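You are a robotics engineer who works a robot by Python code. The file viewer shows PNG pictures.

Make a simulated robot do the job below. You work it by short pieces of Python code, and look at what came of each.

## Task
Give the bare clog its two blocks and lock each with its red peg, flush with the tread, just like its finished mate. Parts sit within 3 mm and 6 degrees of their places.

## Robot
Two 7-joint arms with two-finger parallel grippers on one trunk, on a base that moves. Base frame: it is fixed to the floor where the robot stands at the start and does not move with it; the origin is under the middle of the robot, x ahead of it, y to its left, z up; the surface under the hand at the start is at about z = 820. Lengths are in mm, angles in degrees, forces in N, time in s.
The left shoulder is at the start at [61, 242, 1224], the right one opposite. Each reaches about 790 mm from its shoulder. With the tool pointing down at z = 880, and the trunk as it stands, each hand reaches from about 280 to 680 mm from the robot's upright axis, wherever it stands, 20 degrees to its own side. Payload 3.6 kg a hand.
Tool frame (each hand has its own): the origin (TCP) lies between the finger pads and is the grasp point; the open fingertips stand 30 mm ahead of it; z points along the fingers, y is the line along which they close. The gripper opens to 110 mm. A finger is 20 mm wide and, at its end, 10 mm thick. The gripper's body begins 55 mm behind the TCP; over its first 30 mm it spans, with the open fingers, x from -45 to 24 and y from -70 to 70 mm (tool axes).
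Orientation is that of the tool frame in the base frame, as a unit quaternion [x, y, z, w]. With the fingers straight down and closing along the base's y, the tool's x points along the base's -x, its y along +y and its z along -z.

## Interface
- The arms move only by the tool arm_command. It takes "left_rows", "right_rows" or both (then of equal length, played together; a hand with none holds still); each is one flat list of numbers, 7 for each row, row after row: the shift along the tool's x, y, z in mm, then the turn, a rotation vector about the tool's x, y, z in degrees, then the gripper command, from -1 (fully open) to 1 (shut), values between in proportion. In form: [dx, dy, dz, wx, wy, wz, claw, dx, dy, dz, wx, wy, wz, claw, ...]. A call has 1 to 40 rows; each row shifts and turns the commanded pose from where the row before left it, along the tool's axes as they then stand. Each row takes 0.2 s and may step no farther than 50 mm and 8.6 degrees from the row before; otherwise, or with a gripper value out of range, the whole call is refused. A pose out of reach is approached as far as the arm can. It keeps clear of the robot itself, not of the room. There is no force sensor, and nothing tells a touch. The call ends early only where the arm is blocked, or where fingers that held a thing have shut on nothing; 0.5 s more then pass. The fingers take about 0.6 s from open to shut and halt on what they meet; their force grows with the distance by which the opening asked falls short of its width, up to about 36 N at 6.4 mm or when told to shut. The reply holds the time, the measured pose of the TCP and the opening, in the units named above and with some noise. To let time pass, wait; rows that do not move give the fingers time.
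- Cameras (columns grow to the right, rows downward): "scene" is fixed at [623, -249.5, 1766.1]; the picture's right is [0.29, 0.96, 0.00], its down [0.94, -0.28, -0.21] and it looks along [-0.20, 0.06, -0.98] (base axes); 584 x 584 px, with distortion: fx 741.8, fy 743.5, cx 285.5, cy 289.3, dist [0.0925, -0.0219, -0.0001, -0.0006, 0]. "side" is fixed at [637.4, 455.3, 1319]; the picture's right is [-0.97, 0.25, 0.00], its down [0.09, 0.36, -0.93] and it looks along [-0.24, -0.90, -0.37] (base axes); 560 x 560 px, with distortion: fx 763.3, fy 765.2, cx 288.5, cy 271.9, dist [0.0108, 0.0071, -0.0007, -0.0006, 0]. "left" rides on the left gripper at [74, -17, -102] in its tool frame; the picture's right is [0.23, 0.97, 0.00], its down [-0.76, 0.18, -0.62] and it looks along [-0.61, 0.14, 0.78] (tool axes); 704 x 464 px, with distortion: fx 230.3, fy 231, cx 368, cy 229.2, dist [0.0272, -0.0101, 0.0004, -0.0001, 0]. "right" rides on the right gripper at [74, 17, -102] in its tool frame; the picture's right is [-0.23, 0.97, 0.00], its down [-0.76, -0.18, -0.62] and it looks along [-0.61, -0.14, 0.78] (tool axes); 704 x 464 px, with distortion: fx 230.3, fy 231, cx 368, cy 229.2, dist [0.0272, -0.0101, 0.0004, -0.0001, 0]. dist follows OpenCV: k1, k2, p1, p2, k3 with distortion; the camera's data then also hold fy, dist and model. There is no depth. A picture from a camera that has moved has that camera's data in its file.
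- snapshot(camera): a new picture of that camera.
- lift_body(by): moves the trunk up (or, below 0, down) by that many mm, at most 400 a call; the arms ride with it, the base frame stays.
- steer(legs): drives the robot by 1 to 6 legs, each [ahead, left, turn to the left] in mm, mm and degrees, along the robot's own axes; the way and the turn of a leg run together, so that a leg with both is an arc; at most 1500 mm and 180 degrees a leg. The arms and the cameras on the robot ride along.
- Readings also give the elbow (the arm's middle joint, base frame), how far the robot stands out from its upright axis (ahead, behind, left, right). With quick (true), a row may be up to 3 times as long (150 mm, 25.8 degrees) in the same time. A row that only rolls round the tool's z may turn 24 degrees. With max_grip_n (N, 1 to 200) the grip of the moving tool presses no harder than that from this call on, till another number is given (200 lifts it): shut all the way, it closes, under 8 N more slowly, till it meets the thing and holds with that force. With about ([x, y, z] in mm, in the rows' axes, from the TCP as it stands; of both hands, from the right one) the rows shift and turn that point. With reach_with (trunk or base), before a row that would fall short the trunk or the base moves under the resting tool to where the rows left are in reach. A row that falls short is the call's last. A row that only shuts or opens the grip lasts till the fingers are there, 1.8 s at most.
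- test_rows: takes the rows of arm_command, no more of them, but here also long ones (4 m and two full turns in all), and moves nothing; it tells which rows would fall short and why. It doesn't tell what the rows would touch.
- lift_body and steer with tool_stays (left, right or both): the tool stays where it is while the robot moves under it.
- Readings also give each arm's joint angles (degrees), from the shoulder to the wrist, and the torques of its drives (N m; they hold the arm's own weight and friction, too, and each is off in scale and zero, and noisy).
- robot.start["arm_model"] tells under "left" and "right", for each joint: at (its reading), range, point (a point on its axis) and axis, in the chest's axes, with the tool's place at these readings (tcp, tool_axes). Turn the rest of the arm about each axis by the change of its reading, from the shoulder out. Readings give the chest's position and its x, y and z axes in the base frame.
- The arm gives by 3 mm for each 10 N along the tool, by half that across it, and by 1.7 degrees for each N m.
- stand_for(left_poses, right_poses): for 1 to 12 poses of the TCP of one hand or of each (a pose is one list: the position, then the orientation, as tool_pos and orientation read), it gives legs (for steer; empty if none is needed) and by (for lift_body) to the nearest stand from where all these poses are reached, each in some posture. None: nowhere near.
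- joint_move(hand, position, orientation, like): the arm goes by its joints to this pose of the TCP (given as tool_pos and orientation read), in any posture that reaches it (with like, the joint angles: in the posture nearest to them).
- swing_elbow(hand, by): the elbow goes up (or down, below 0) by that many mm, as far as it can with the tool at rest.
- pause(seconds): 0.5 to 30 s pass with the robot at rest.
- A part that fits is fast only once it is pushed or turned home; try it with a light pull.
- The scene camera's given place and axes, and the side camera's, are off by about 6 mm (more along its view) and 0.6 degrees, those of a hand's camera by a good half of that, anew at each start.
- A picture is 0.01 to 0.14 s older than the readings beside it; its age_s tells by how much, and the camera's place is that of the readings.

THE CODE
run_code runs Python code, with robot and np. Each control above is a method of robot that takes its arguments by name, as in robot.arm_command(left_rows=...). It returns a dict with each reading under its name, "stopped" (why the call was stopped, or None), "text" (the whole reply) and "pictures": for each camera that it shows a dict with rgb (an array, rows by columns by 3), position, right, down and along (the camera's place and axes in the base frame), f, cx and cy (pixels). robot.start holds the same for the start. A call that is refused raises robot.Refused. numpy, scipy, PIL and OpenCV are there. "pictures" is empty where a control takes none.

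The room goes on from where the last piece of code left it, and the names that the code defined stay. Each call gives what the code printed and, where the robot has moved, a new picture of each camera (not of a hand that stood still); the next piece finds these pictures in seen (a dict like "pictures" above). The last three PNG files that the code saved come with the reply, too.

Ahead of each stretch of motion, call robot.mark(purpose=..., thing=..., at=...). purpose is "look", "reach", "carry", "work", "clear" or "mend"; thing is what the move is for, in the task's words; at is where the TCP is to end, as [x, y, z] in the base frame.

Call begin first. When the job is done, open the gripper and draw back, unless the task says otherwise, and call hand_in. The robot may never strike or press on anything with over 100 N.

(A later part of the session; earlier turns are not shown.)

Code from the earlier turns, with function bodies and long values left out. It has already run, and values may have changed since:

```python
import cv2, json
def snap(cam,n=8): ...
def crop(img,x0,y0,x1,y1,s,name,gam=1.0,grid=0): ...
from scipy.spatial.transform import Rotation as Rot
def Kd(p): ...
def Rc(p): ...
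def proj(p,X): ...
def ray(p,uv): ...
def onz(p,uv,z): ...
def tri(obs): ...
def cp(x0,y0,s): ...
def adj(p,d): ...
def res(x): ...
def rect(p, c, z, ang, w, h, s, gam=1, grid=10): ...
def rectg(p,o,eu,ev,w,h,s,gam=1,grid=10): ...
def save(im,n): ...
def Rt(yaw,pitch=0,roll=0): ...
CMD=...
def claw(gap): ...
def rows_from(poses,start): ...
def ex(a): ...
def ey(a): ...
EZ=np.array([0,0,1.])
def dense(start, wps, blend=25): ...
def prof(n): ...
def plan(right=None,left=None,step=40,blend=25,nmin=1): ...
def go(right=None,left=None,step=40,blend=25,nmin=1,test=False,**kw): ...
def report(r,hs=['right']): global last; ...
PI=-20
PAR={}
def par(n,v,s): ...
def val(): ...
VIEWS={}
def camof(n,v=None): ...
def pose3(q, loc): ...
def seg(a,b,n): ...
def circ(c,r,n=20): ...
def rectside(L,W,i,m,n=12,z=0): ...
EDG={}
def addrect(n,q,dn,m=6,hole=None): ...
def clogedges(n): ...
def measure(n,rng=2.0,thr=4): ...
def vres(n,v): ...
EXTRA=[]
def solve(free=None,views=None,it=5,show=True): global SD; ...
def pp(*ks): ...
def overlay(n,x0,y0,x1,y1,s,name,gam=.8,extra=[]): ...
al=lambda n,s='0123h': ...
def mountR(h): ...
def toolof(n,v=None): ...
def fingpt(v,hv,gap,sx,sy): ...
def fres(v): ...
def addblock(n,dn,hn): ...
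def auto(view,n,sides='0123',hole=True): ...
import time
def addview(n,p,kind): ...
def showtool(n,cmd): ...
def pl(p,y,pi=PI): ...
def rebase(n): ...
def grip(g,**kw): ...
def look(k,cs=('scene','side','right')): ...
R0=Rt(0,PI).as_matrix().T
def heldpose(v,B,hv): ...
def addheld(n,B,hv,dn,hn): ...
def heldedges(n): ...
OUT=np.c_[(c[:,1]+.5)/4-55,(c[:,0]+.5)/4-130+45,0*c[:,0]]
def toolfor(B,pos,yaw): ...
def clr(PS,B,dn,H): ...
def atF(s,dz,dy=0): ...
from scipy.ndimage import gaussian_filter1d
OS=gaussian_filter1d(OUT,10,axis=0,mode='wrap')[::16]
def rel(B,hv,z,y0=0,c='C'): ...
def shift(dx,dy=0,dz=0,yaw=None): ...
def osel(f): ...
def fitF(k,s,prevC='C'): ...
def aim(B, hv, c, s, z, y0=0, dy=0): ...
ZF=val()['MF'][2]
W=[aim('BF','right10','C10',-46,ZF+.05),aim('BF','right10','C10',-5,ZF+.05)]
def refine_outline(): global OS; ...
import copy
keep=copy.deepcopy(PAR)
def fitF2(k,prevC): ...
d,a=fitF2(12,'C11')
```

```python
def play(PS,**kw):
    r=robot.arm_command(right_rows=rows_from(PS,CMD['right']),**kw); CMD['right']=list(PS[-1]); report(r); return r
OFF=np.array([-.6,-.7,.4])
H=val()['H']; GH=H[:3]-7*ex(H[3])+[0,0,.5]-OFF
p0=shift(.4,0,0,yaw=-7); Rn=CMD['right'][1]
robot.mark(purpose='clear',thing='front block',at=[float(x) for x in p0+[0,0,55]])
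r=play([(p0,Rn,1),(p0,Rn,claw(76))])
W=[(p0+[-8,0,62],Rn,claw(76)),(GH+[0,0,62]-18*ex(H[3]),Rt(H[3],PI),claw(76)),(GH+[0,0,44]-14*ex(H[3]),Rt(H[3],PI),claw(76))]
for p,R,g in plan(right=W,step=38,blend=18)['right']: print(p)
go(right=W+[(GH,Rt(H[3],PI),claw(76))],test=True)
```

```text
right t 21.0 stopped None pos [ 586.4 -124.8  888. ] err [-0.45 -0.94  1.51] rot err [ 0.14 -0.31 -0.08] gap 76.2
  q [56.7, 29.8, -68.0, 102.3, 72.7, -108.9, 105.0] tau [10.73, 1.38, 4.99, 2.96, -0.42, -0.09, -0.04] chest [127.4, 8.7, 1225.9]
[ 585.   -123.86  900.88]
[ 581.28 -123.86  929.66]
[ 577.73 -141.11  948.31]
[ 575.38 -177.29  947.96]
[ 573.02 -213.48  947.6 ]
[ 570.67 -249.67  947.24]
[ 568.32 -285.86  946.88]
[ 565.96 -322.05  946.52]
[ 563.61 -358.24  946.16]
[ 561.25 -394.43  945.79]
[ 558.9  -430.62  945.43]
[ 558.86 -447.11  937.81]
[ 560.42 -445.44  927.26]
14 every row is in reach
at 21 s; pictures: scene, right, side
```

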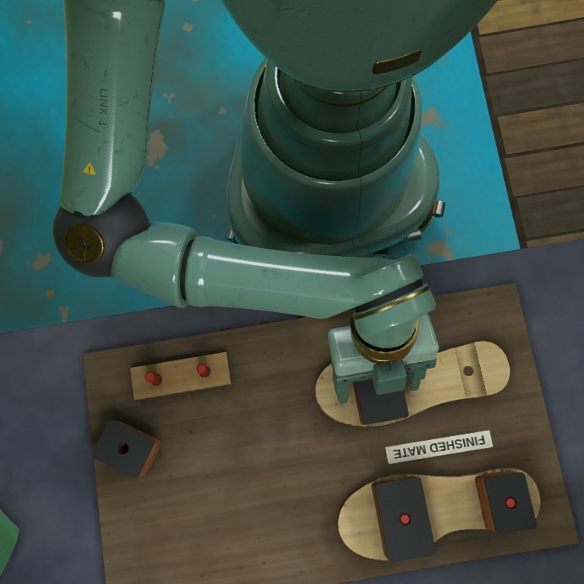

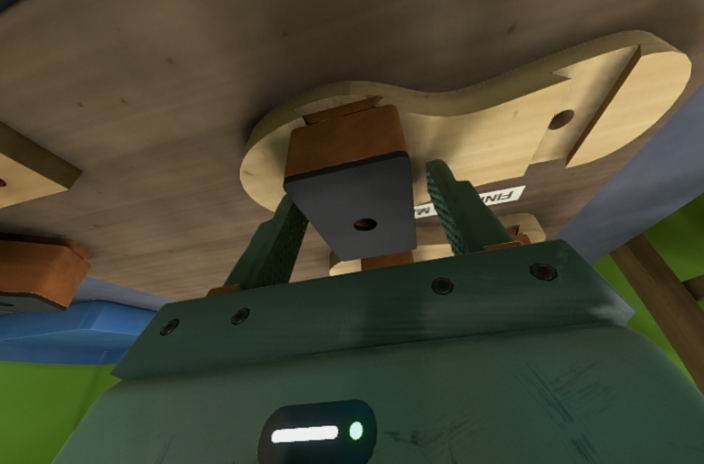

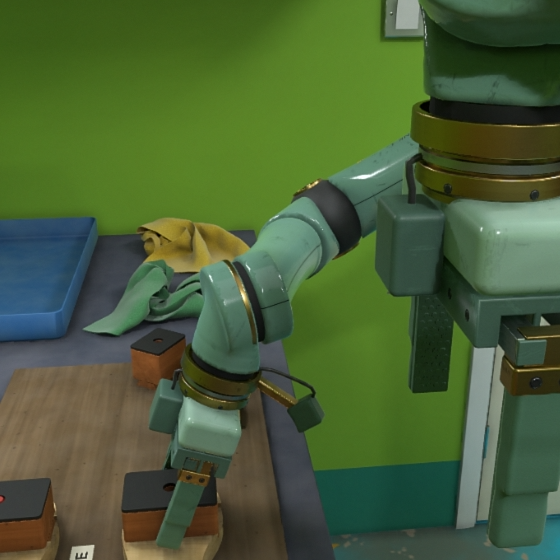

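```python
robot.mark(purpose='reach',thing='heel block',at=[float(x) for x in GH])
W=[(p0+[-8,0,66],Rn,claw(76)),(GH+[0,0,64]-14*ex(H[3])+[0,6,0],Rt(H[3],PI),claw(76)),(GH+[0,0,44]-14*ex(H[3]),Rt(H[3],PI),claw(76))]
r=go(right=W,step=38,blend=18)
look(13,['scene','side','right','left'])
def newclog(c,prev):
    par(c,val()[prev],[3,3,.2,2]); PAR[c][1][2]=val()['C'][2]; clogedges(c); EDG[c+'oh']=lambda v: pose3(v[c],OS)
    return lambda f:(c+'oh',osel(f)[1])
def newblock(n,q,kind):
    addrect(n,q,'d'+kind,hole='rh'); addblock(n,'d'+kind,'h'+kind)
def relb(n,c,y0=0):
    v=val(); d=v[n][:3]-v[c][:3]; a=v[c][3]; print(n,v[n],'rel clog',np.array([d@ex(a),d@ey(a)-y0,d[2],v[n][3]-a]))
o=newclog('C13','C12'); C=val()['C12']; newblock('F13_',[C[0],C[1],ZF,C[3]],'F')
VIEWS['scene13']['edges']=auto('scene13','F13_')+['C13Ha','C13Hb','C13Hh',o(lambda x,y:abs(y-3)>36)]
VIEWS['side13']['edges']=auto('side13','F13_')
VIEWS['right13']['edges']=auto('right13','H')+['Hb0']
vs=['scene13','side13','right13']
for rng in(3,1.5):
    for x in vs: measure(x,rng)
    solve(['C13','F13_','v_right13'],vs,it=3)
relb('F13_','C13'); showtool('right13',CMD['right'])
overlay('right13',150,0,704,280,2.5,'a.png',extra=al('K','0123')); overlay('scene13',300,320,520,440,6,'b.png'); overlay('side13',100,250,280,440,5,'c.png',extra=al('H'))
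```

```text
right t 24.1 stopped None pos [ 560.8 -447.6  927.7] err [ 0.38 -2.16  0.44] rot err [-0.05 -0.31 -0.11] gap 76.2
  q [42.5, 72.8, -43.8, 89.8, 111.2, -79.6, -16.9] tau [7.3, 14.07, 5.71, 1.45, 0.07, 0.23, 0.0] chest [127.4, 8.6, 1225.9]
{'scene13': (202, 0.54), 'side13': (68, 0.3), 'right13': (77, 0.81)}
{'scene13': (193, 0.29), 'side13': (68, 0.28), 'right13': (76, 0.33)}
F13_ [ 593.14 -125.56  886.34   -7.34] rel clog [ 0.36  0.03 35.9  -0.31]
right13 true [ 560.58 -445.11  928.26] true-CMD [0.16 0.33 1.  ] rot [-0.04 -0.22  0.03]
at 24 s; pictures: scene, right, side, a.png, b.png, c.png
```

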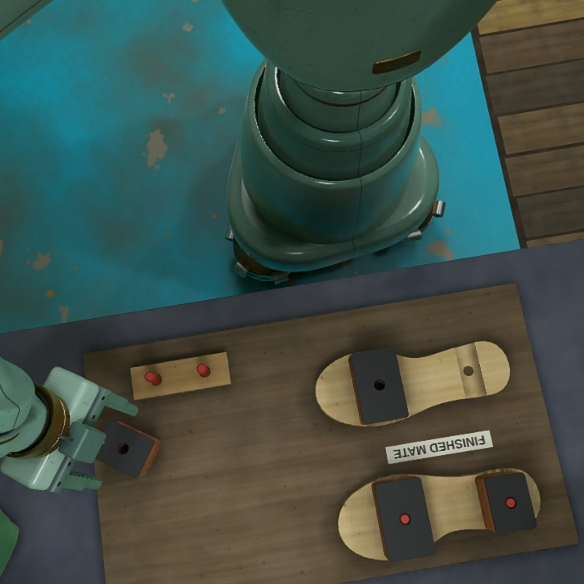

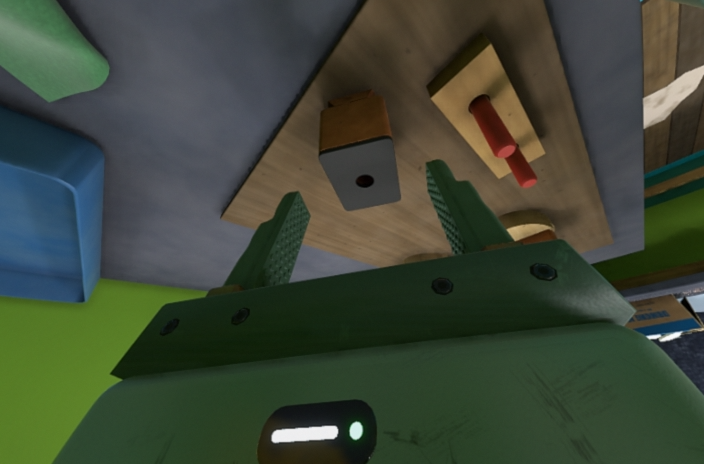

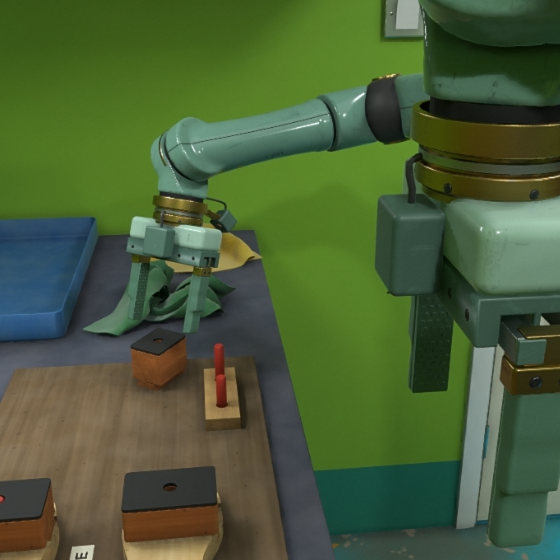

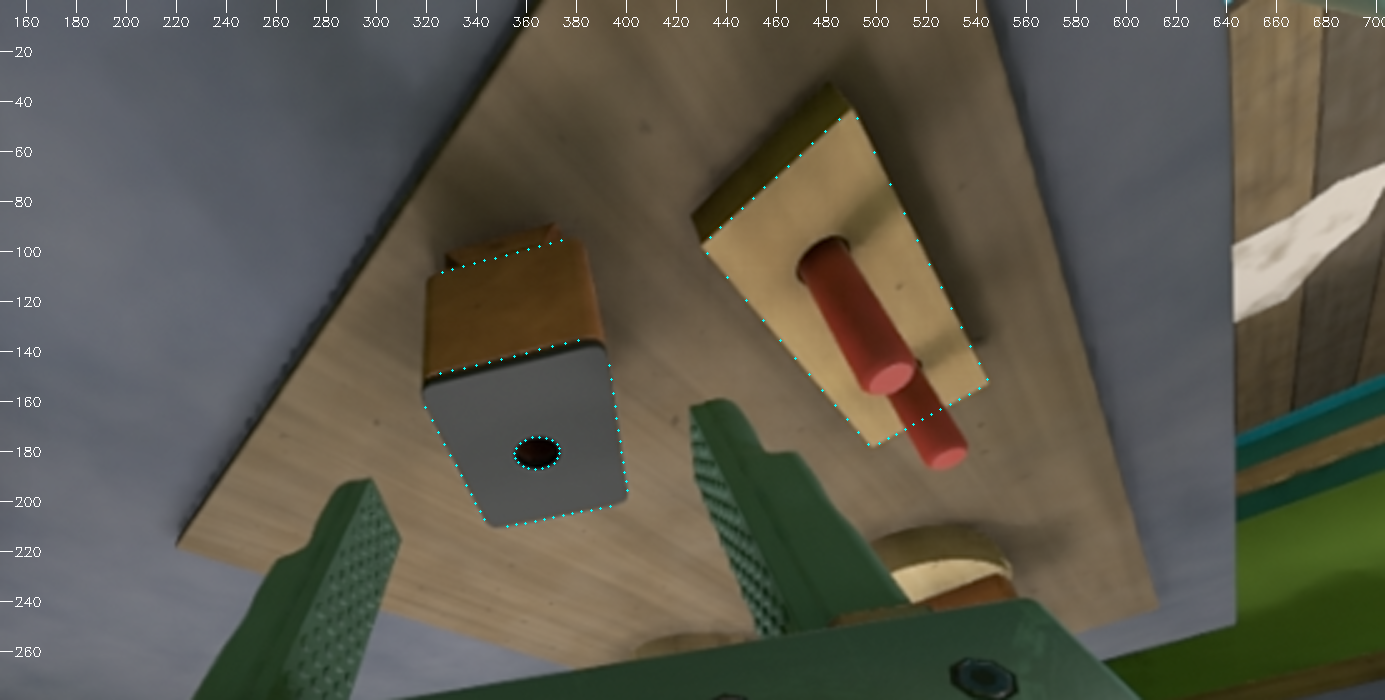

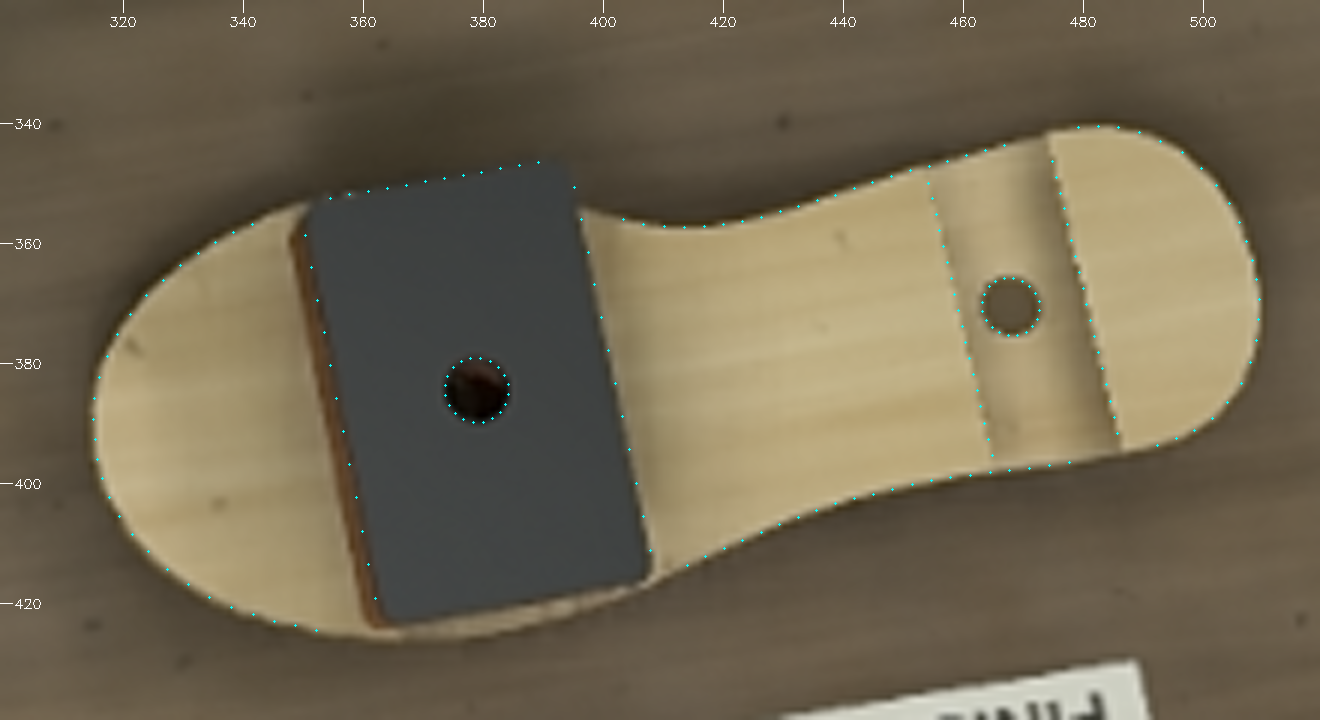

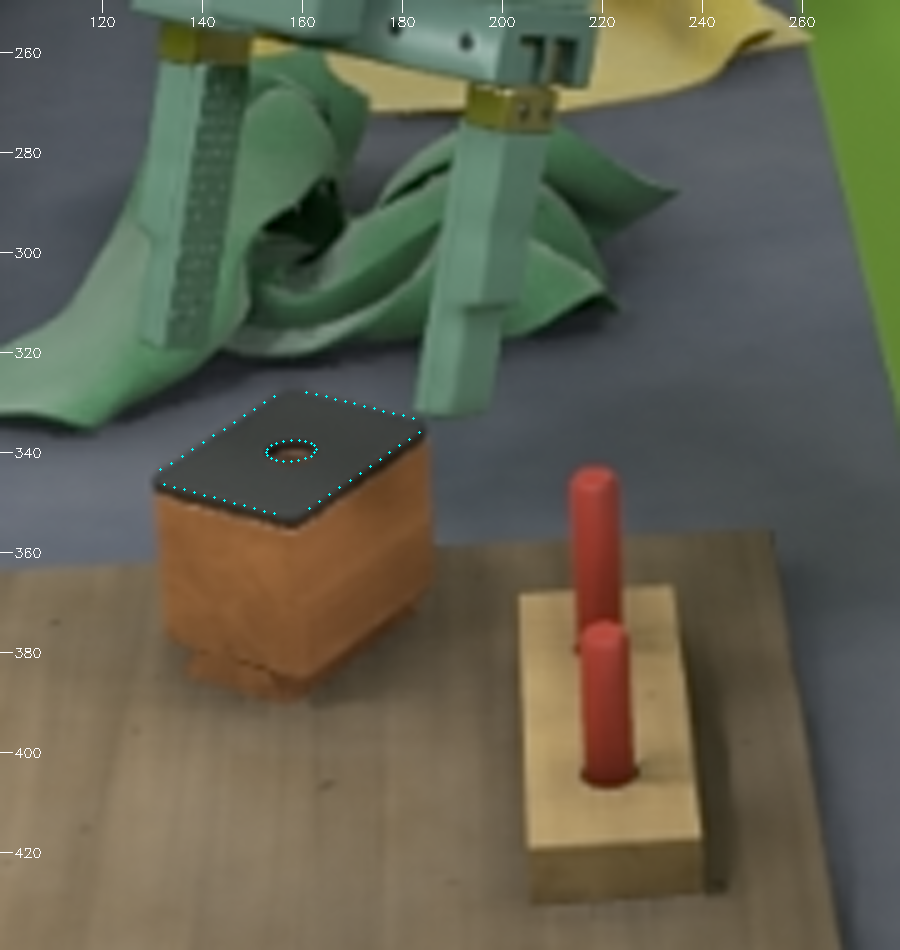

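```python
VIEWS['right13']['edges']+=['K0','K2','K3']; a=cp(150,0,2.5); VIEWS['right13']['pts']=dict(P1=a(890,378),P2=a(948,458))
measure('right13',1.5); solve(['v_right13'],['right13']); showtool('right13',CMD['right'])
rebase('right13')
H=val()['H']; GH=H[:3]-7*ex(H[3])+[0,0,0]
C=val()['C13']; ZH=H[2]+(ZF-val()['G'][2]); print(ZH)
par('BH',[7,0,0,0,0,0],[1,1,1,.3,.4,.3])
def atH(s,dz,dy=0,c='C13'): C=val()[c]; return toolfor('BH',np.r_[C[:2],ZH+dz]+s*ex(C[3])+(val()['dC'][0]+dy)*ey(C[3]),C[3])
W=[(GH,Rt(H[3],PI),1),(GH+[3,3,84],Rt(H[3],PI),1),atH(-88,62,-30),atH(-84,20),atH(-74,.7)]
go(right=W+[atH(0,0),atH(0,70)],test=True,step=45)
r=go(right=[(GH,Rt(H[3],PI),claw(76))],step=16,nmin=4)
look(14,['right'])
VIEWS['right14']['edges']=auto('right14','H')+['Hb0','K0','K3']
for rng in(4,2): measure('right14',rng); solve(['v_right14'],['right14'])
showtool('right14',CMD['right'])
p,R=toolof('right14'); Rb=R@R0
b0=np.r_[Rb.T@(H[:3]-p),np.degrees(Rot.from_matrix(Rb.T@Rot.from_euler('z',H[3],degrees=True).as_matrix()).as_rotvec())]; print(b0)
ok=len(vres('right14',val()))>80 and np.sqrt(np.mean(vres('right14',val())**2))<.7 and abs(b0[1])<2.5
if ok:
    r=grip(1); look(15,['right','side'])
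overlay('right14',150,0,704,280,2.5,'a.png')
```

```text
{'right13': (116, 0.35)}
right13 true [ 560.56 -445.15  928.28] true-CMD [0.14 0.29 1.02] rot [-0.02 -0.25  0.02]
896.1245758775182
19 every row is in reach
right t 25.2 stopped None pos [ 567.8 -436.9  882.7] err [-1.39 -1.16 -0.46] rot err [ 0.25  0.22 -0.26] gap 76.2
  q [40.6, 67.3, -45.0, 84.9, 106.6, -76.2, -19.4] tau [7.89, 14.02, 5.79, 1.87, 0.06, 0.22, -0.05] chest [127.5, 8.6, 1225.9]
{'right14': (103, 0.77)}
{'right14': (103, 0.37)}
right14 true [ 568.6  -435.55  883.15] true-CMD [-0.59  0.19 -0.01] rot [-0.01  0.34 -0.02]
[ 7.25 -0.56  0.04 -0.24 -0.24  0.02]
right t 26.1 stopped None pos [ 567.5 -436.9  883.2] err [-1.69 -1.16  0.04] rot err [ 0.24  0.19 -0.11] gap 45.3
  q [40.6, 67.4, -45.0, 85.0, 106.6, -76.2, -19.3] tau [8.14, 14.02, 5.89, 1.72, 0.22, 0.19, -0.07] chest [127.5, 8.5, 1225.9]
at 26 s; pictures: scene, right, side, a.png
```

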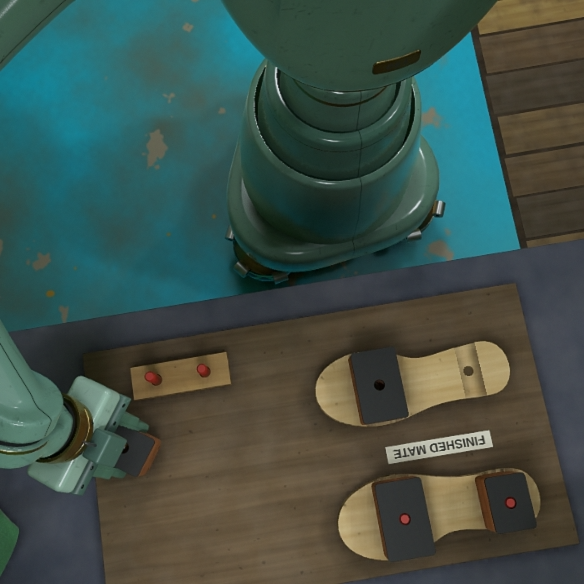

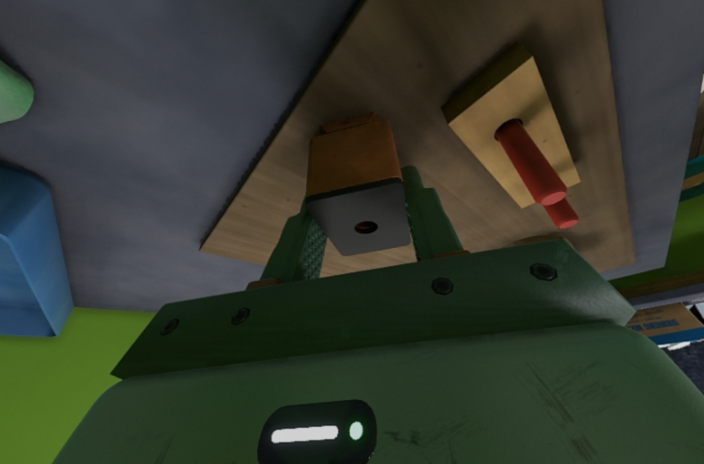

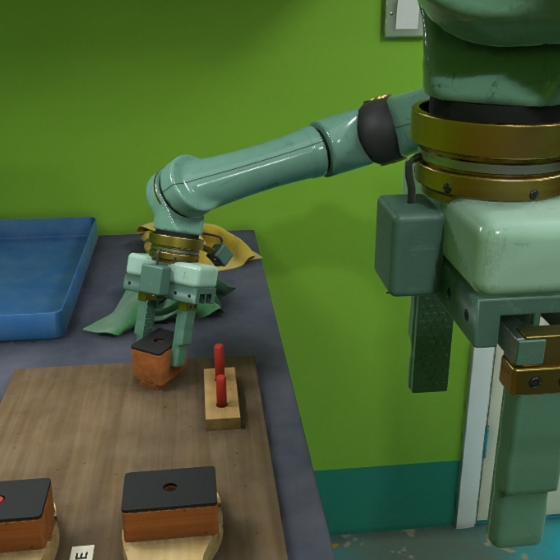

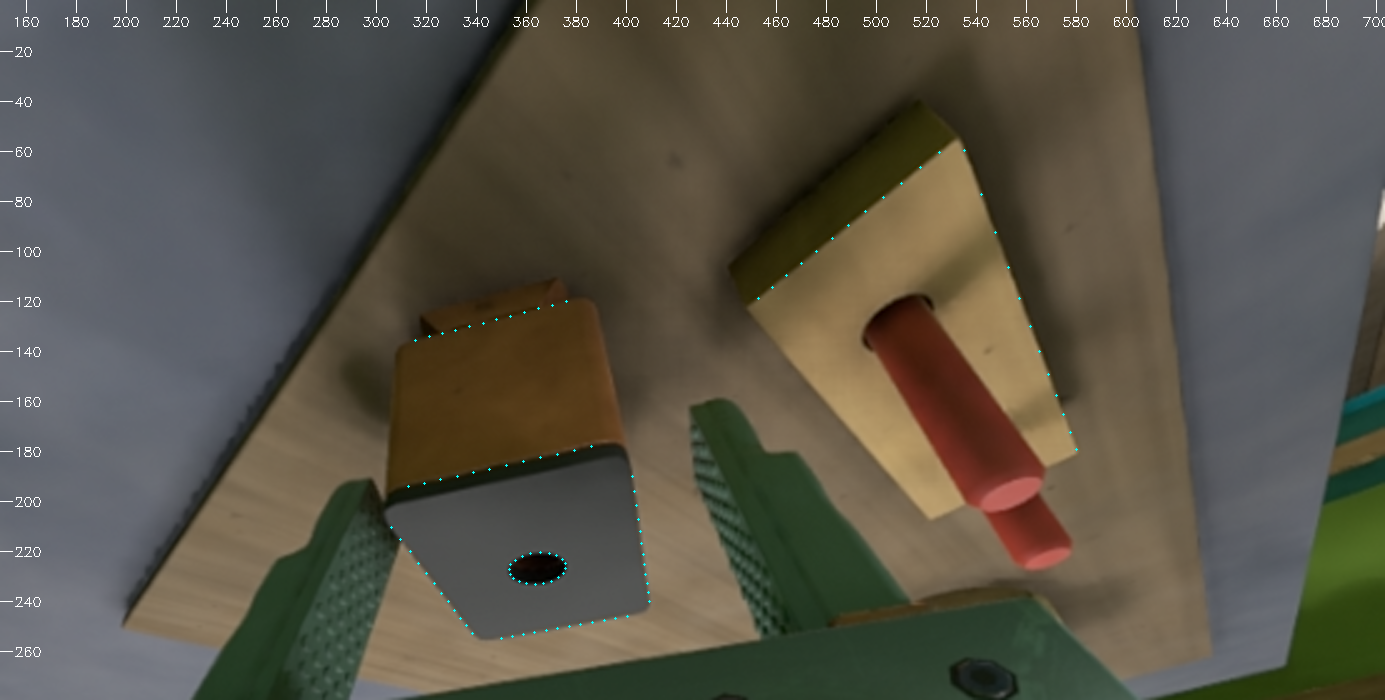

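```python
par('BH',b0*[1,0,1,0,1,1],[1,1,1,.3,.4,.3])
addheld('B15_','BH','right15','dH','hH')
def heldH(n): return [n+'t0',n+'b0',n+'2',n+'h',n+'1',n+'3']
VIEWS['right15']['edges']=heldH('B15_')+['K0','K3']
for rng in(3,1.5): measure('right15',rng); solve(['BH','v_right15'],['right15'])
pp('BH'); print(heldpose(val(),'BH','right15')[0]); showtool('right15',CMD['right'])
OFF=np.array([-1.0,-1.2,-.6])   # expected true-CMD near the clog after the re-basing
def off(w): return (w[0]-OFF,w[1],w[2])
W=[(CMD['right'][0]+[6,4,86],CMD['right'][1],1),off(atH(-88,62,-30)),off(atH(-84,20)),off(atH(-73,.6))]
v=val(); b=v['BH']; OF=pose3(v['F13_'],np.array([[-42,-27,0],[42,-27,0],[42,27,0],[-42,27,0.]]))[:,:2].astype(np.float32); O=pose3(v['C13'],OUT)[:,:2].astype(np.float32)
for p,R,g in plan(right=W,step=38)['right']:
    Rb=R.as_matrix()@R0; X=p+Rb@b[:3]+np.vstack([rectside(60,46,i,0,z=-54.5) for i in range(4)])@Rb.T
    print(p,'bottom',round(X[:,2].min()),[round(min(-cv2.pointPolygonTest(Q,(float(x[0]),float(x[1])),True) for x in X)) for Q in(O,OF)],'pegs',round(min(np.linalg.norm(X[:,:2]-v[k][:2],axis=1).min() for k in('p_P1','p_P2'))))
go(right=W,test=True,step=38)
a=rectg(camof('right14'),H[:3]-29.8*ex(H[3])-35*EZ,-ey(H[3]),-EZ,70,74,10,.55,5); save(a,'a.png')
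```

```text
{'right15': (104, 0.53)}
{'right15': (100, 0.42)}
BH [ 7.57 -0.02 -0.07 -0.02 -0.52  0.04] +- [0.14 0.07 0.12 0.22 0.11 0.19]
[ 573.11 -430.18  882.89]
right15 true [ 568.01 -435.78  882.97] true-CMD [-1.18 -0.04 -0.18] rot [ 0.13  0.28 -0.12]
[ 570.24 -435.04  898.16] bottom 844 [193, 239] pegs 63
[ 572.33 -433.65  928.15] bottom 874 [192, 237] pegs 64
[ 573.89 -427.56  960.94] bottom 906 [186, 231] pegs 61
[ 569.76 -398.08  968.3 ] bottom 914 [157, 203] pegs 38
[ 563.77 -360.94  967.36] bottom 913 [121, 167] pegs 36
[ 557.78 -323.8   966.42] bottom 912 [86, 132] pegs 14
[ 551.79 -286.67  965.48] bottom 911 [51, 98] pegs 28
[ 545.8  -249.53  964.54] bottom 910 [17, 63] pegs 46
[ 539.81 -212.39  963.6 ] bottom 909 [-11, 29] pegs 80
[ 533.82 -175.26  962.66] bottom 908 [-21, -5] pegs 118
[ 527.83 -138.12  961.72] bottom 907 [-21, -14] pegs 156
[ 521.83 -100.98  960.78] bottom 906 [-12, -9] pegs 196
[515.84 -63.85 959.84] bottom 905 [9, 6] pegs 233
[511.59 -29.1  954.44] bottom 900 [25, 38] pegs 266
[515.04  -4.92 929.3 ] bottom 874 [22, 61] pegs 290
[522.7    3.08 907.29] bottom 852 [15, 69] pegs 299
[528.22   2.4  897.47] bottom 843 [10, 69] pegs 299
17 every row is in reach
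at 26 s; pictures: scene, side, a.png
```

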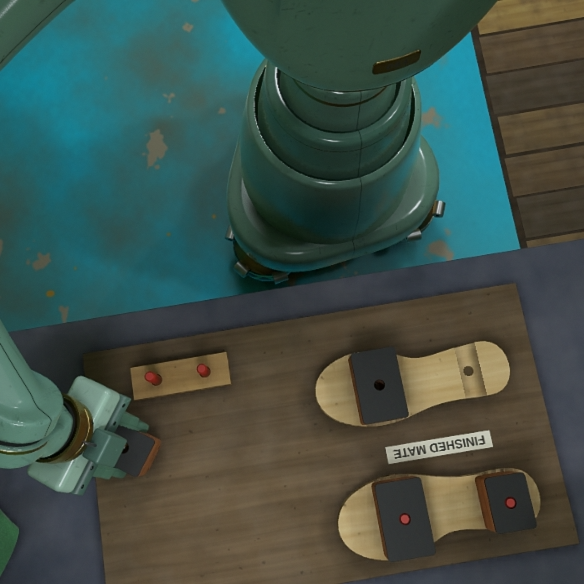

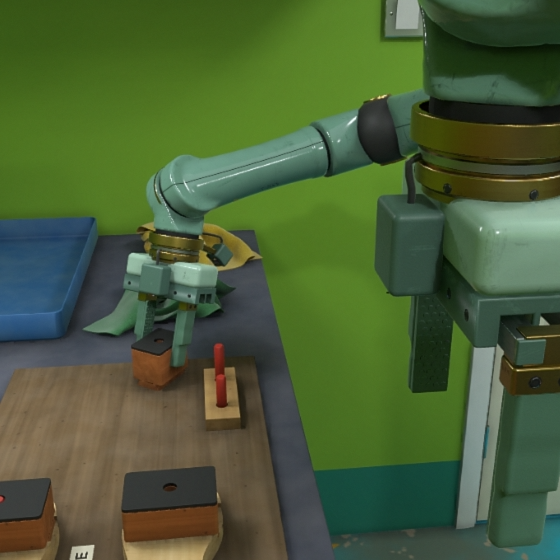

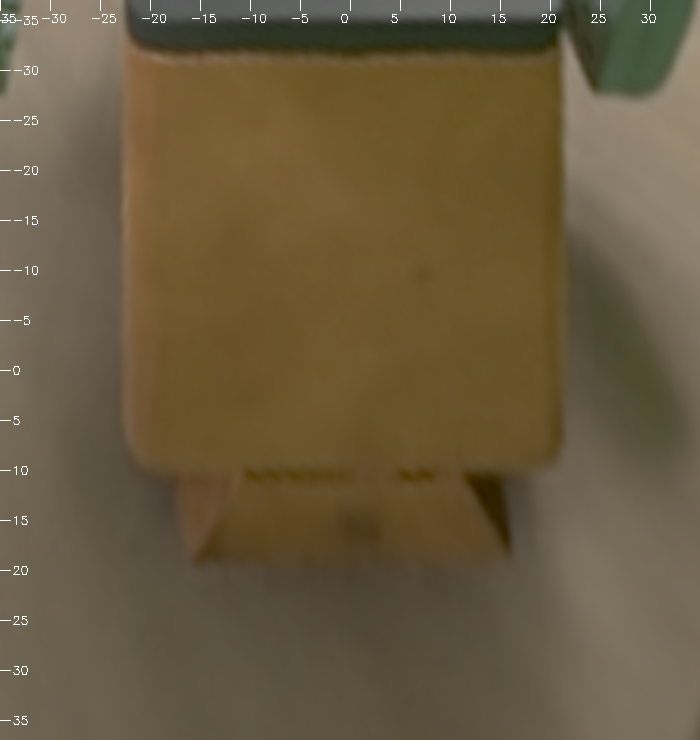

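```python
robot.mark(purpose='carry',thing='heel block',at=[float(x) for x in atH(0,0)[0]])
r=go(right=W,step=36)
look(16,['scene','side','right','left'])
addheld('B16_','BH','right16','dH','hH')
E=['C13Ha','C13Hb','C13Hh','C13oh']+al('F13_')+al('B16_')
overlay('right16',100,40,640,300,2.5,'a.png',extra=E+['B16_b0','F13_b0','F13_b1'])
a=overlay('side16',100,440,300,560,4,None,extra=E); b=overlay('left16',130,70,310,190,4,None,extra=E+['B16_b1'])
save(np.hstack([a,b]),'b.png')
overlay('scene16',380,260,530,410,6,'c.png',extra=E)
```

```text
right t 30.3 stopped None pos [528.4   1.4 899.4] err [ 0.18 -1.    1.93] rot err [ 0.29  0.2  -0.1 ] gap 45.3
  q [62.9, 13.0, -79.7, 101.6, 79.5, -119.9, 128.8] tau [10.33, -2.4, 5.15, 2.76, -0.47, -0.16, -0.08] chest [128.3, 8.5, 1224.7]
at 30 s; pictures: scene, right, side, a.png, b.png, c.png
```

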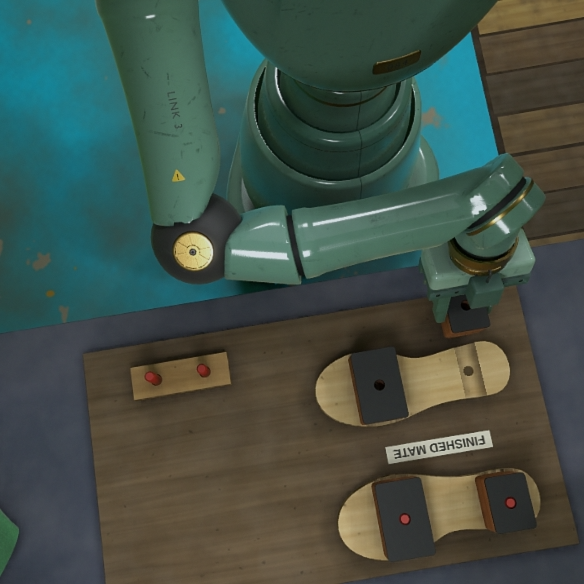

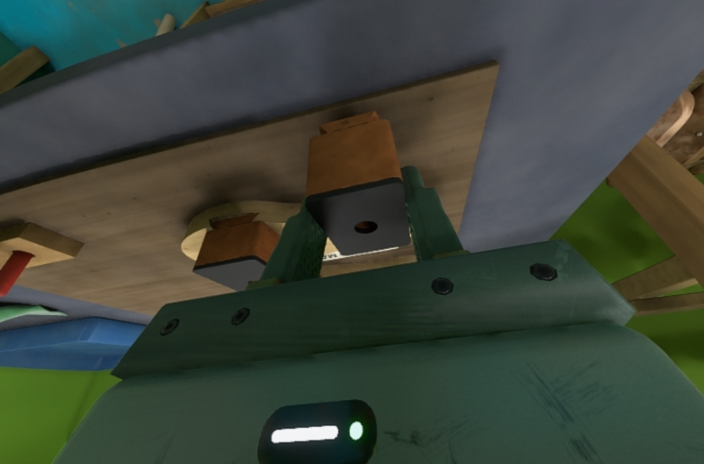

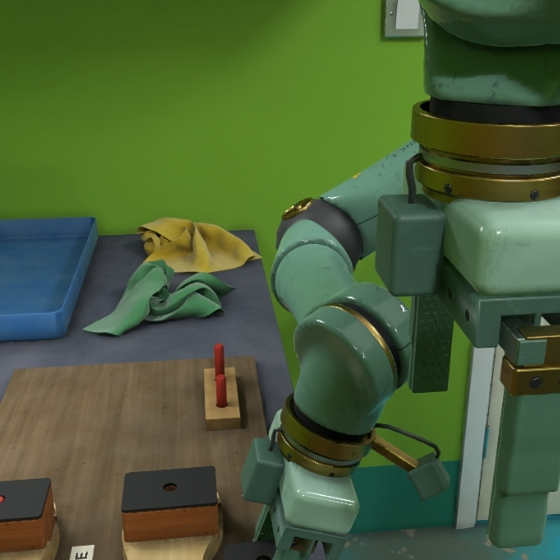

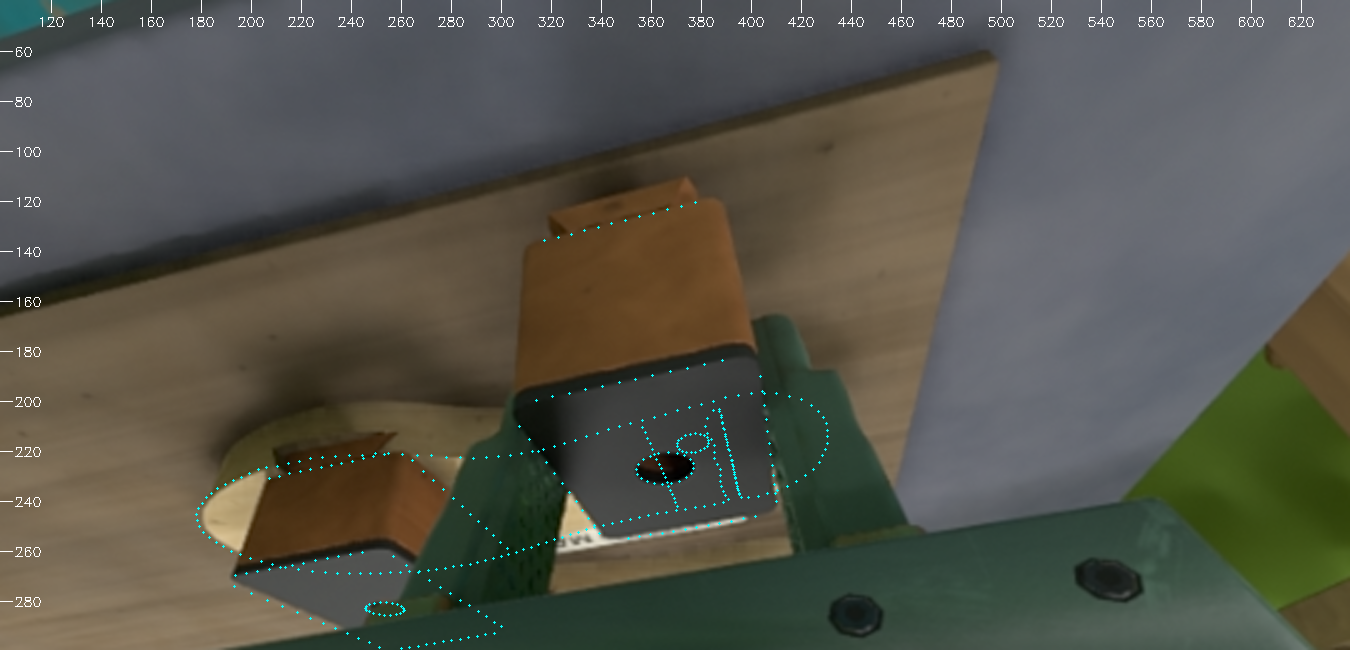

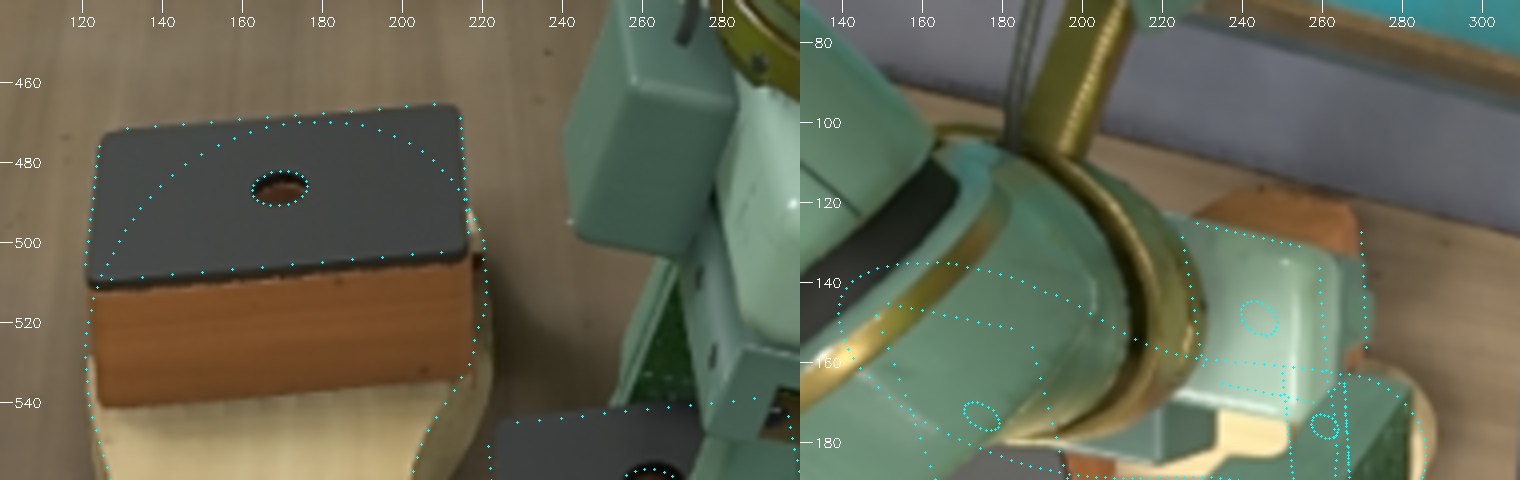

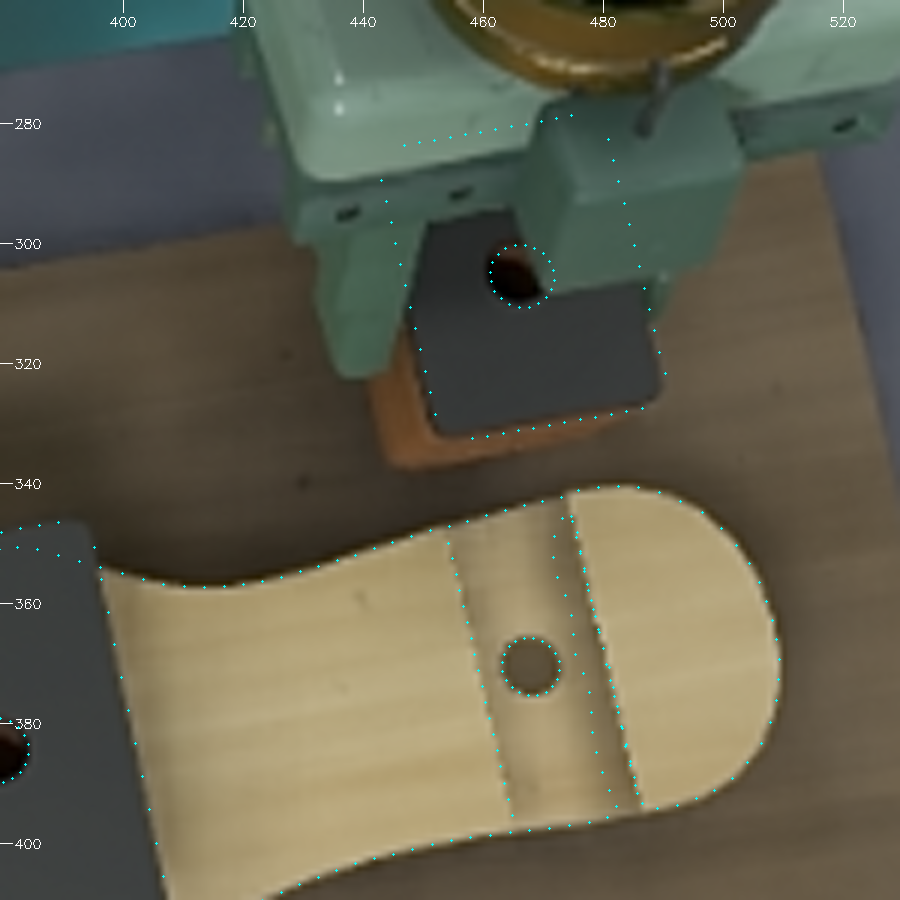

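```python
del VIEWS['left16'],PAR['v_left16'],VIEWS['left13'],PAR['v_left13'],VIEWS['side15']
c1=onz(camof('scene0'),[515.7,283.2],828.5)[0]; c0=val()['p_bc']; print(c1,np.linalg.norm(c1-c0),np.degrees(np.arctan2(*(c1-c0)[[1,0]]))-90)
par('Bd',[c0[0],c0[1],828.5,-7.8],[5,5,3,2]); par('dB',np.linalg.norm(c1-c0),5)
EDG['Bd0']=lambda v: pose3(v['Bd'],seg([0,8,0],[0,v['dB'][0]-8,0],50))
EDG['Bd1']=lambda v: pose3(v['Bd'],seg([8,v['dB'][0],0],[200,v['dB'][0],0],24))
EDG['Bd3']=lambda v: pose3(v['Bd'],seg([8,0,0],[100,0,0],12))
VIEWS['scene0']['edges']+=['Bd0','Bd1','Bd3']; VIEWS['side0']['edges']+=[('Bd0',range(35)),('Bd3',range(3))]
VIEWS['right1']['edges']+=['Bd1']; VIEWS['right7']['edges']+=[('Bd0',list(range(5,26))+list(range(38,48)))]; VIEWS['left0']['edges']+=[('Bd1',range(18))]
n='B16_'; o=lambda f:('C13oh',osel(f)[1])
VIEWS['right16']['edges']=heldH(n)+['F13_t0','F13_b0',('F13_3',range(6)),'K1',o(lambda x,y:y<-38 and x<5),('Bd0',range(22,50)),('Bd1',range(14))]
VIEWS['scene16']['edges']=[n+'t2',(n+'1',range(9,12)),(n+'t3',range(8,12)),(n+'h',[0,1]+list(range(10,20))),n+'b2','C13Ha','C13Hb','C13Hh']
VIEWS['side16']['edges']=[(n+'3',range(4,12)),(n+'2',range(3))]
vs=['right16','scene16','side16']
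for x in VIEWS: measure(x,2 if x in vs or x in('scene0','side0','right1','right7','left0') else 1.5)
solve(['v_right16','Bd','dB'],vs+['scene0','side0','right1','right7'])
for x in VIEWS: measure(x,1.5)
for k in PAR:
    if k[0]=='C' and k[1:].isdigit(): PAR[k][2][2]=30
def zres(v): return np.array([(v[k][2]-v['C'][2])/.1 for k in PAR if k[0]=='C' and k[1:].isdigit()]+[(v['F13_'][2]-v['MF'][2])/.2,(v['F'][2]-v['G'][2])/.2])
EXTRA[:]=[fres,zres]
t0=time.time(); solve(it=3); print(time.time()-t0)
pp('C','C13','F13_','MF','G','H','Bd','dB','dC','hF','hH','BH','v_right16'); showtool('right16',CMD['right']); relb('F13_','C13')
v=val(); ZF=v['F13_'][2]; ZH=ZF+v['H'][2]-v['G'][2]; print(ZF,ZH)
rel('BH','right16',ZH,v['dC'][0],'C13')
for k in['8','9','10','11','12']: rel('BF','right'+k,ZF,0,'C'+k)
overlay('right16',0,40,540,300,2.5,'a.png')
```

```text
[519.59  91.34 828.5 ] 557.5672905490185 -7.8262556269278605
{'right16': (168, 0.59), 'scene16': (98, 0.45), 'side16': (9, 0.56), 'scene0': (535, 0.5), 'side0': (296, 0.41), 'right1': (282, 0.47), 'right7': (189, 0.4)}
{'scene0': (525, 0.43), 'side0': (293, 0.31), 'left0': (261, 0.38), 'right0': (233, 0.54), 'right1': (271, 0.34), 'left1': (120, 0.41), 'scene3': (68, 0.38), 'side3': (75, 0.31), 'right3': (145, 0.26), 'right4': (103, 0.34), 'right5': (95, 0.26), 'right6': (61, 0.45), 'scene7': (18, 0.24), 'side7': (40, 0.48), 'right7': (189, 0.34), 'left7': (65, 0.39), 'scene8': (144, 0.25), 'side8': (41, 0.49), 'right8': (130, 0.36), 'scene9': (135, 0.28), 'side9': (39, 0.42), 'right9': (131, 0.42), 'scene10': (154, 0.33), 'side10': (60, 0.45), 'right10': (137, 0.33), 'scene11': (124, 0.35), 'side11': (55, 0.47), 'right11': (149, 0.4), 'scene12': (140, 0.3), 'side12': (52, 0.33), 'right12': (149, 0.37), 'scene13': (194, 0.28), 'side13':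 (68, 0.28), 'right13': (116, 0.28), 'right14': (103, 0.3), 'right15': (100, 0.42), 'scene16': (99, 0.36), 'side16': (9, 0.45), 'right16': (169, 0.5)}
3.3460724353790283
C [ 589.86 -125.3   850.3    -7.87] +- [0.35 0.29 0.43 0.08]
C13 [ 593.28 -125.32  850.35   -7.1 ] +- [0.35 0.3  0.44 0.09]
F13_ [ 593.76 -125.36  886.06   -7.32] +- [0.34 0.31 0.44 0.22]
MF [ 743.39 -146.61  886.     -7.9 ] +- [0.36 0.38 0.46 0.35]
G [ 714.84 -317.87  873.08   44.83] +- [0.33 0.33 0.44 0.12]
H [ 574.06 -430.32  882.98   47.89] +- [0.37 0.3  0.44 0.12]
Bd [ 443.56 -460.22  828.     -7.81] +- [0.42 0.42 0.45 0.07]
dB [556.76] +- [0.33]
dC [117.75  33.83  25.83   8.97] +- [0.05 0.12 0.07 0.06]
hF [35.09] +- [0.07]
hH [45.03] +- [0.14]
BH [ 7.59 -0.06 -0.05  0.03 -0.34  0.03] +- [0.23 0.1  0.35 0.19 0.11 0.15]
v_right16 [-0.12 -0.25  0.33 -0.06  0.04 -0.13] +- [0.42 0.34 0.39 0.06 0.1  0.06]
right16 true [528.32   1.53 898.82] true-CMD [ 0.09 -0.87  1.35] rot [ 0.34  0.37 -0.08]
F13_ [ 593.76 -125.36  886.06   -7.32] rel clog [ 0.48  0.02 35.71 -0.23]
886.0574161977081 895.9645584972136
block rel place [-72.55   0.03   2.68] rot [ 0.34  0.58 -0.02]
block rel place [-89.01   0.15   1.3 ] rot [ 0.12 -0.01 -0.08]
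block rel place [-75.6    0.34   0.76] rot [ 0.19  0.09 -0.67]
block rel place [-52.15  -0.16   0.12] rot [ 0.12 -0.21 -0.06]
block rel place [-5.95  0.03  0.09] rot [ 0.16 -0.27  0.01]
block rel place [-0.27 -0.24 -0.06] rot [ 0.16 -0.27 -0.01]
at 30 s; pictures: a.png
```

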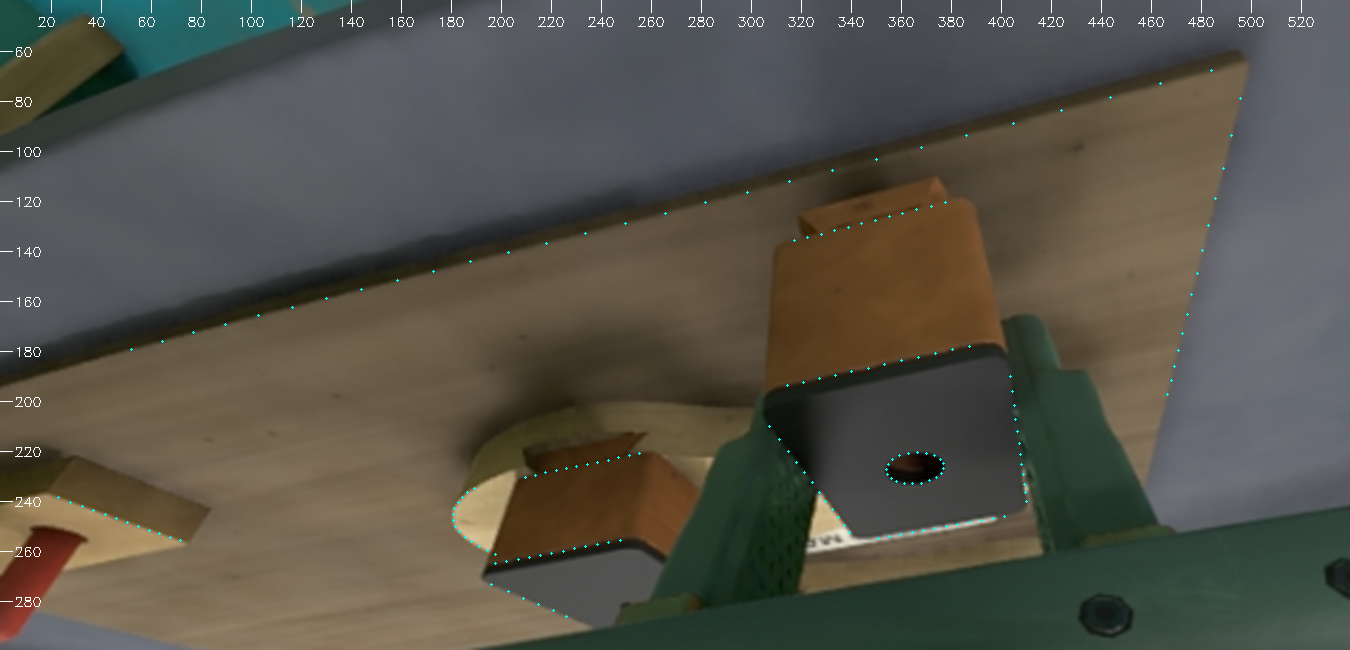

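```python
Y0=val()['dC'][0]
def fitH(k,s,prev):
    look(k,['scene','side','right']); n='B%d_'%k; c='C%d'%k; f='F%d_'%k; k=str(k)
    addheld(n,'BH','right'+k,'dH','hH'); o=newclog(c,'C'+prev); newblock(f,val()['F'+prev+'_'],'F'); PAR[f][1][2]=ZF; PAR[f][2][2]=.2
    VIEWS['right'+k]['edges']=heldH(n)+[f+'t0',f+'b0',(f+'3',range(6)),'K1',o(lambda x,y:y<-38 and x<0),('Bd0',range(22,50)),('Bd1',range(14))]
    VIEWS['scene'+k]['edges']=[n+'t2',(n+'1',range(9,12)),(n+'t3',range(8,12)),(n+'h',[0,1]+list(range(13,20))),o(lambda x,y:y<-33 or (y>40 and x>max(s+45,5) and abs(y-120)>30) or y>160),f+'h',f+'t3',f+'2']
    VIEWS['side'+k]['edges']=[(n+'3',range(7,12)),(n+'2',range(2)),f+'2',(f+'t1',range(7,12)),(f+'3',range(7,12))]
    vs=[x+k for x in('right','side','scene')]
    for rng in(3,1.5):
        for x in vs: measure(x,rng)
        solve(['v_right'+k,c,f],vs,it=3,show=rng<2)
    showtool('right'+k,CMD['right']); print('clog moved',val()[c]-val()['C13']); relb(f,c)
    out=rel('BH','right'+k,ZH,Y0,c)
    overlay('right'+k,60,0,600,290,2.5,'a.png'); overlay('side'+k,90,420,350,560,4,'b.png'); overlay('scene'+k,305,280,535,440,5,'c.png')
    return out
W=[aim('BH','right16','C13',-69,ZH+.6,Y0),aim('BH','right16','C13',-64.5,ZH+.55,Y0)]
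print([w[0]-CMD['right'][0] for w in W])
r=go(right=W,step=4,blend=0,nmin=3)
d,a=fitH(17,-64.5,'13')
```

```text
[array([ 3.52, -0.47, -2.16]), array([ 7.99, -1.02, -2.21])]
right t 31.3 stopped None pos [537.7   0.9 896.5] err [ 1.49 -0.48  1.24] rot err [-0.05  0.2  -0.01] gap 45.3
  q [63.0, 12.5, -79.8, 99.8, 78.3, -119.2, 127.3] tau [11.18, -3.44, 5.4, 2.71, -0.6, -0.13, -0.04] chest [128.4, 8.4, 1224.7]
{'right17': (170, 0.44), 'side17': (28, 0.28), 'scene17': (112, 0.3)}
right17 true [536.14   0.48 895.9 ] true-CMD [-0.06 -0.9   0.65] rot [-0.03  0.33 -0.12]
clog moved [ 0.04 -0.08 -0.    0.  ]
F17_ [ 593.78 -125.35  886.05   -7.34] rel clog [ 0.45  0.1  35.71 -0.24]
block rel place [-64.69   0.02  -0.14] rot [-0.36 -0.08 -0.04]
at 31 s; pictures: scene, right, side, a.png, b.png, c.png
```

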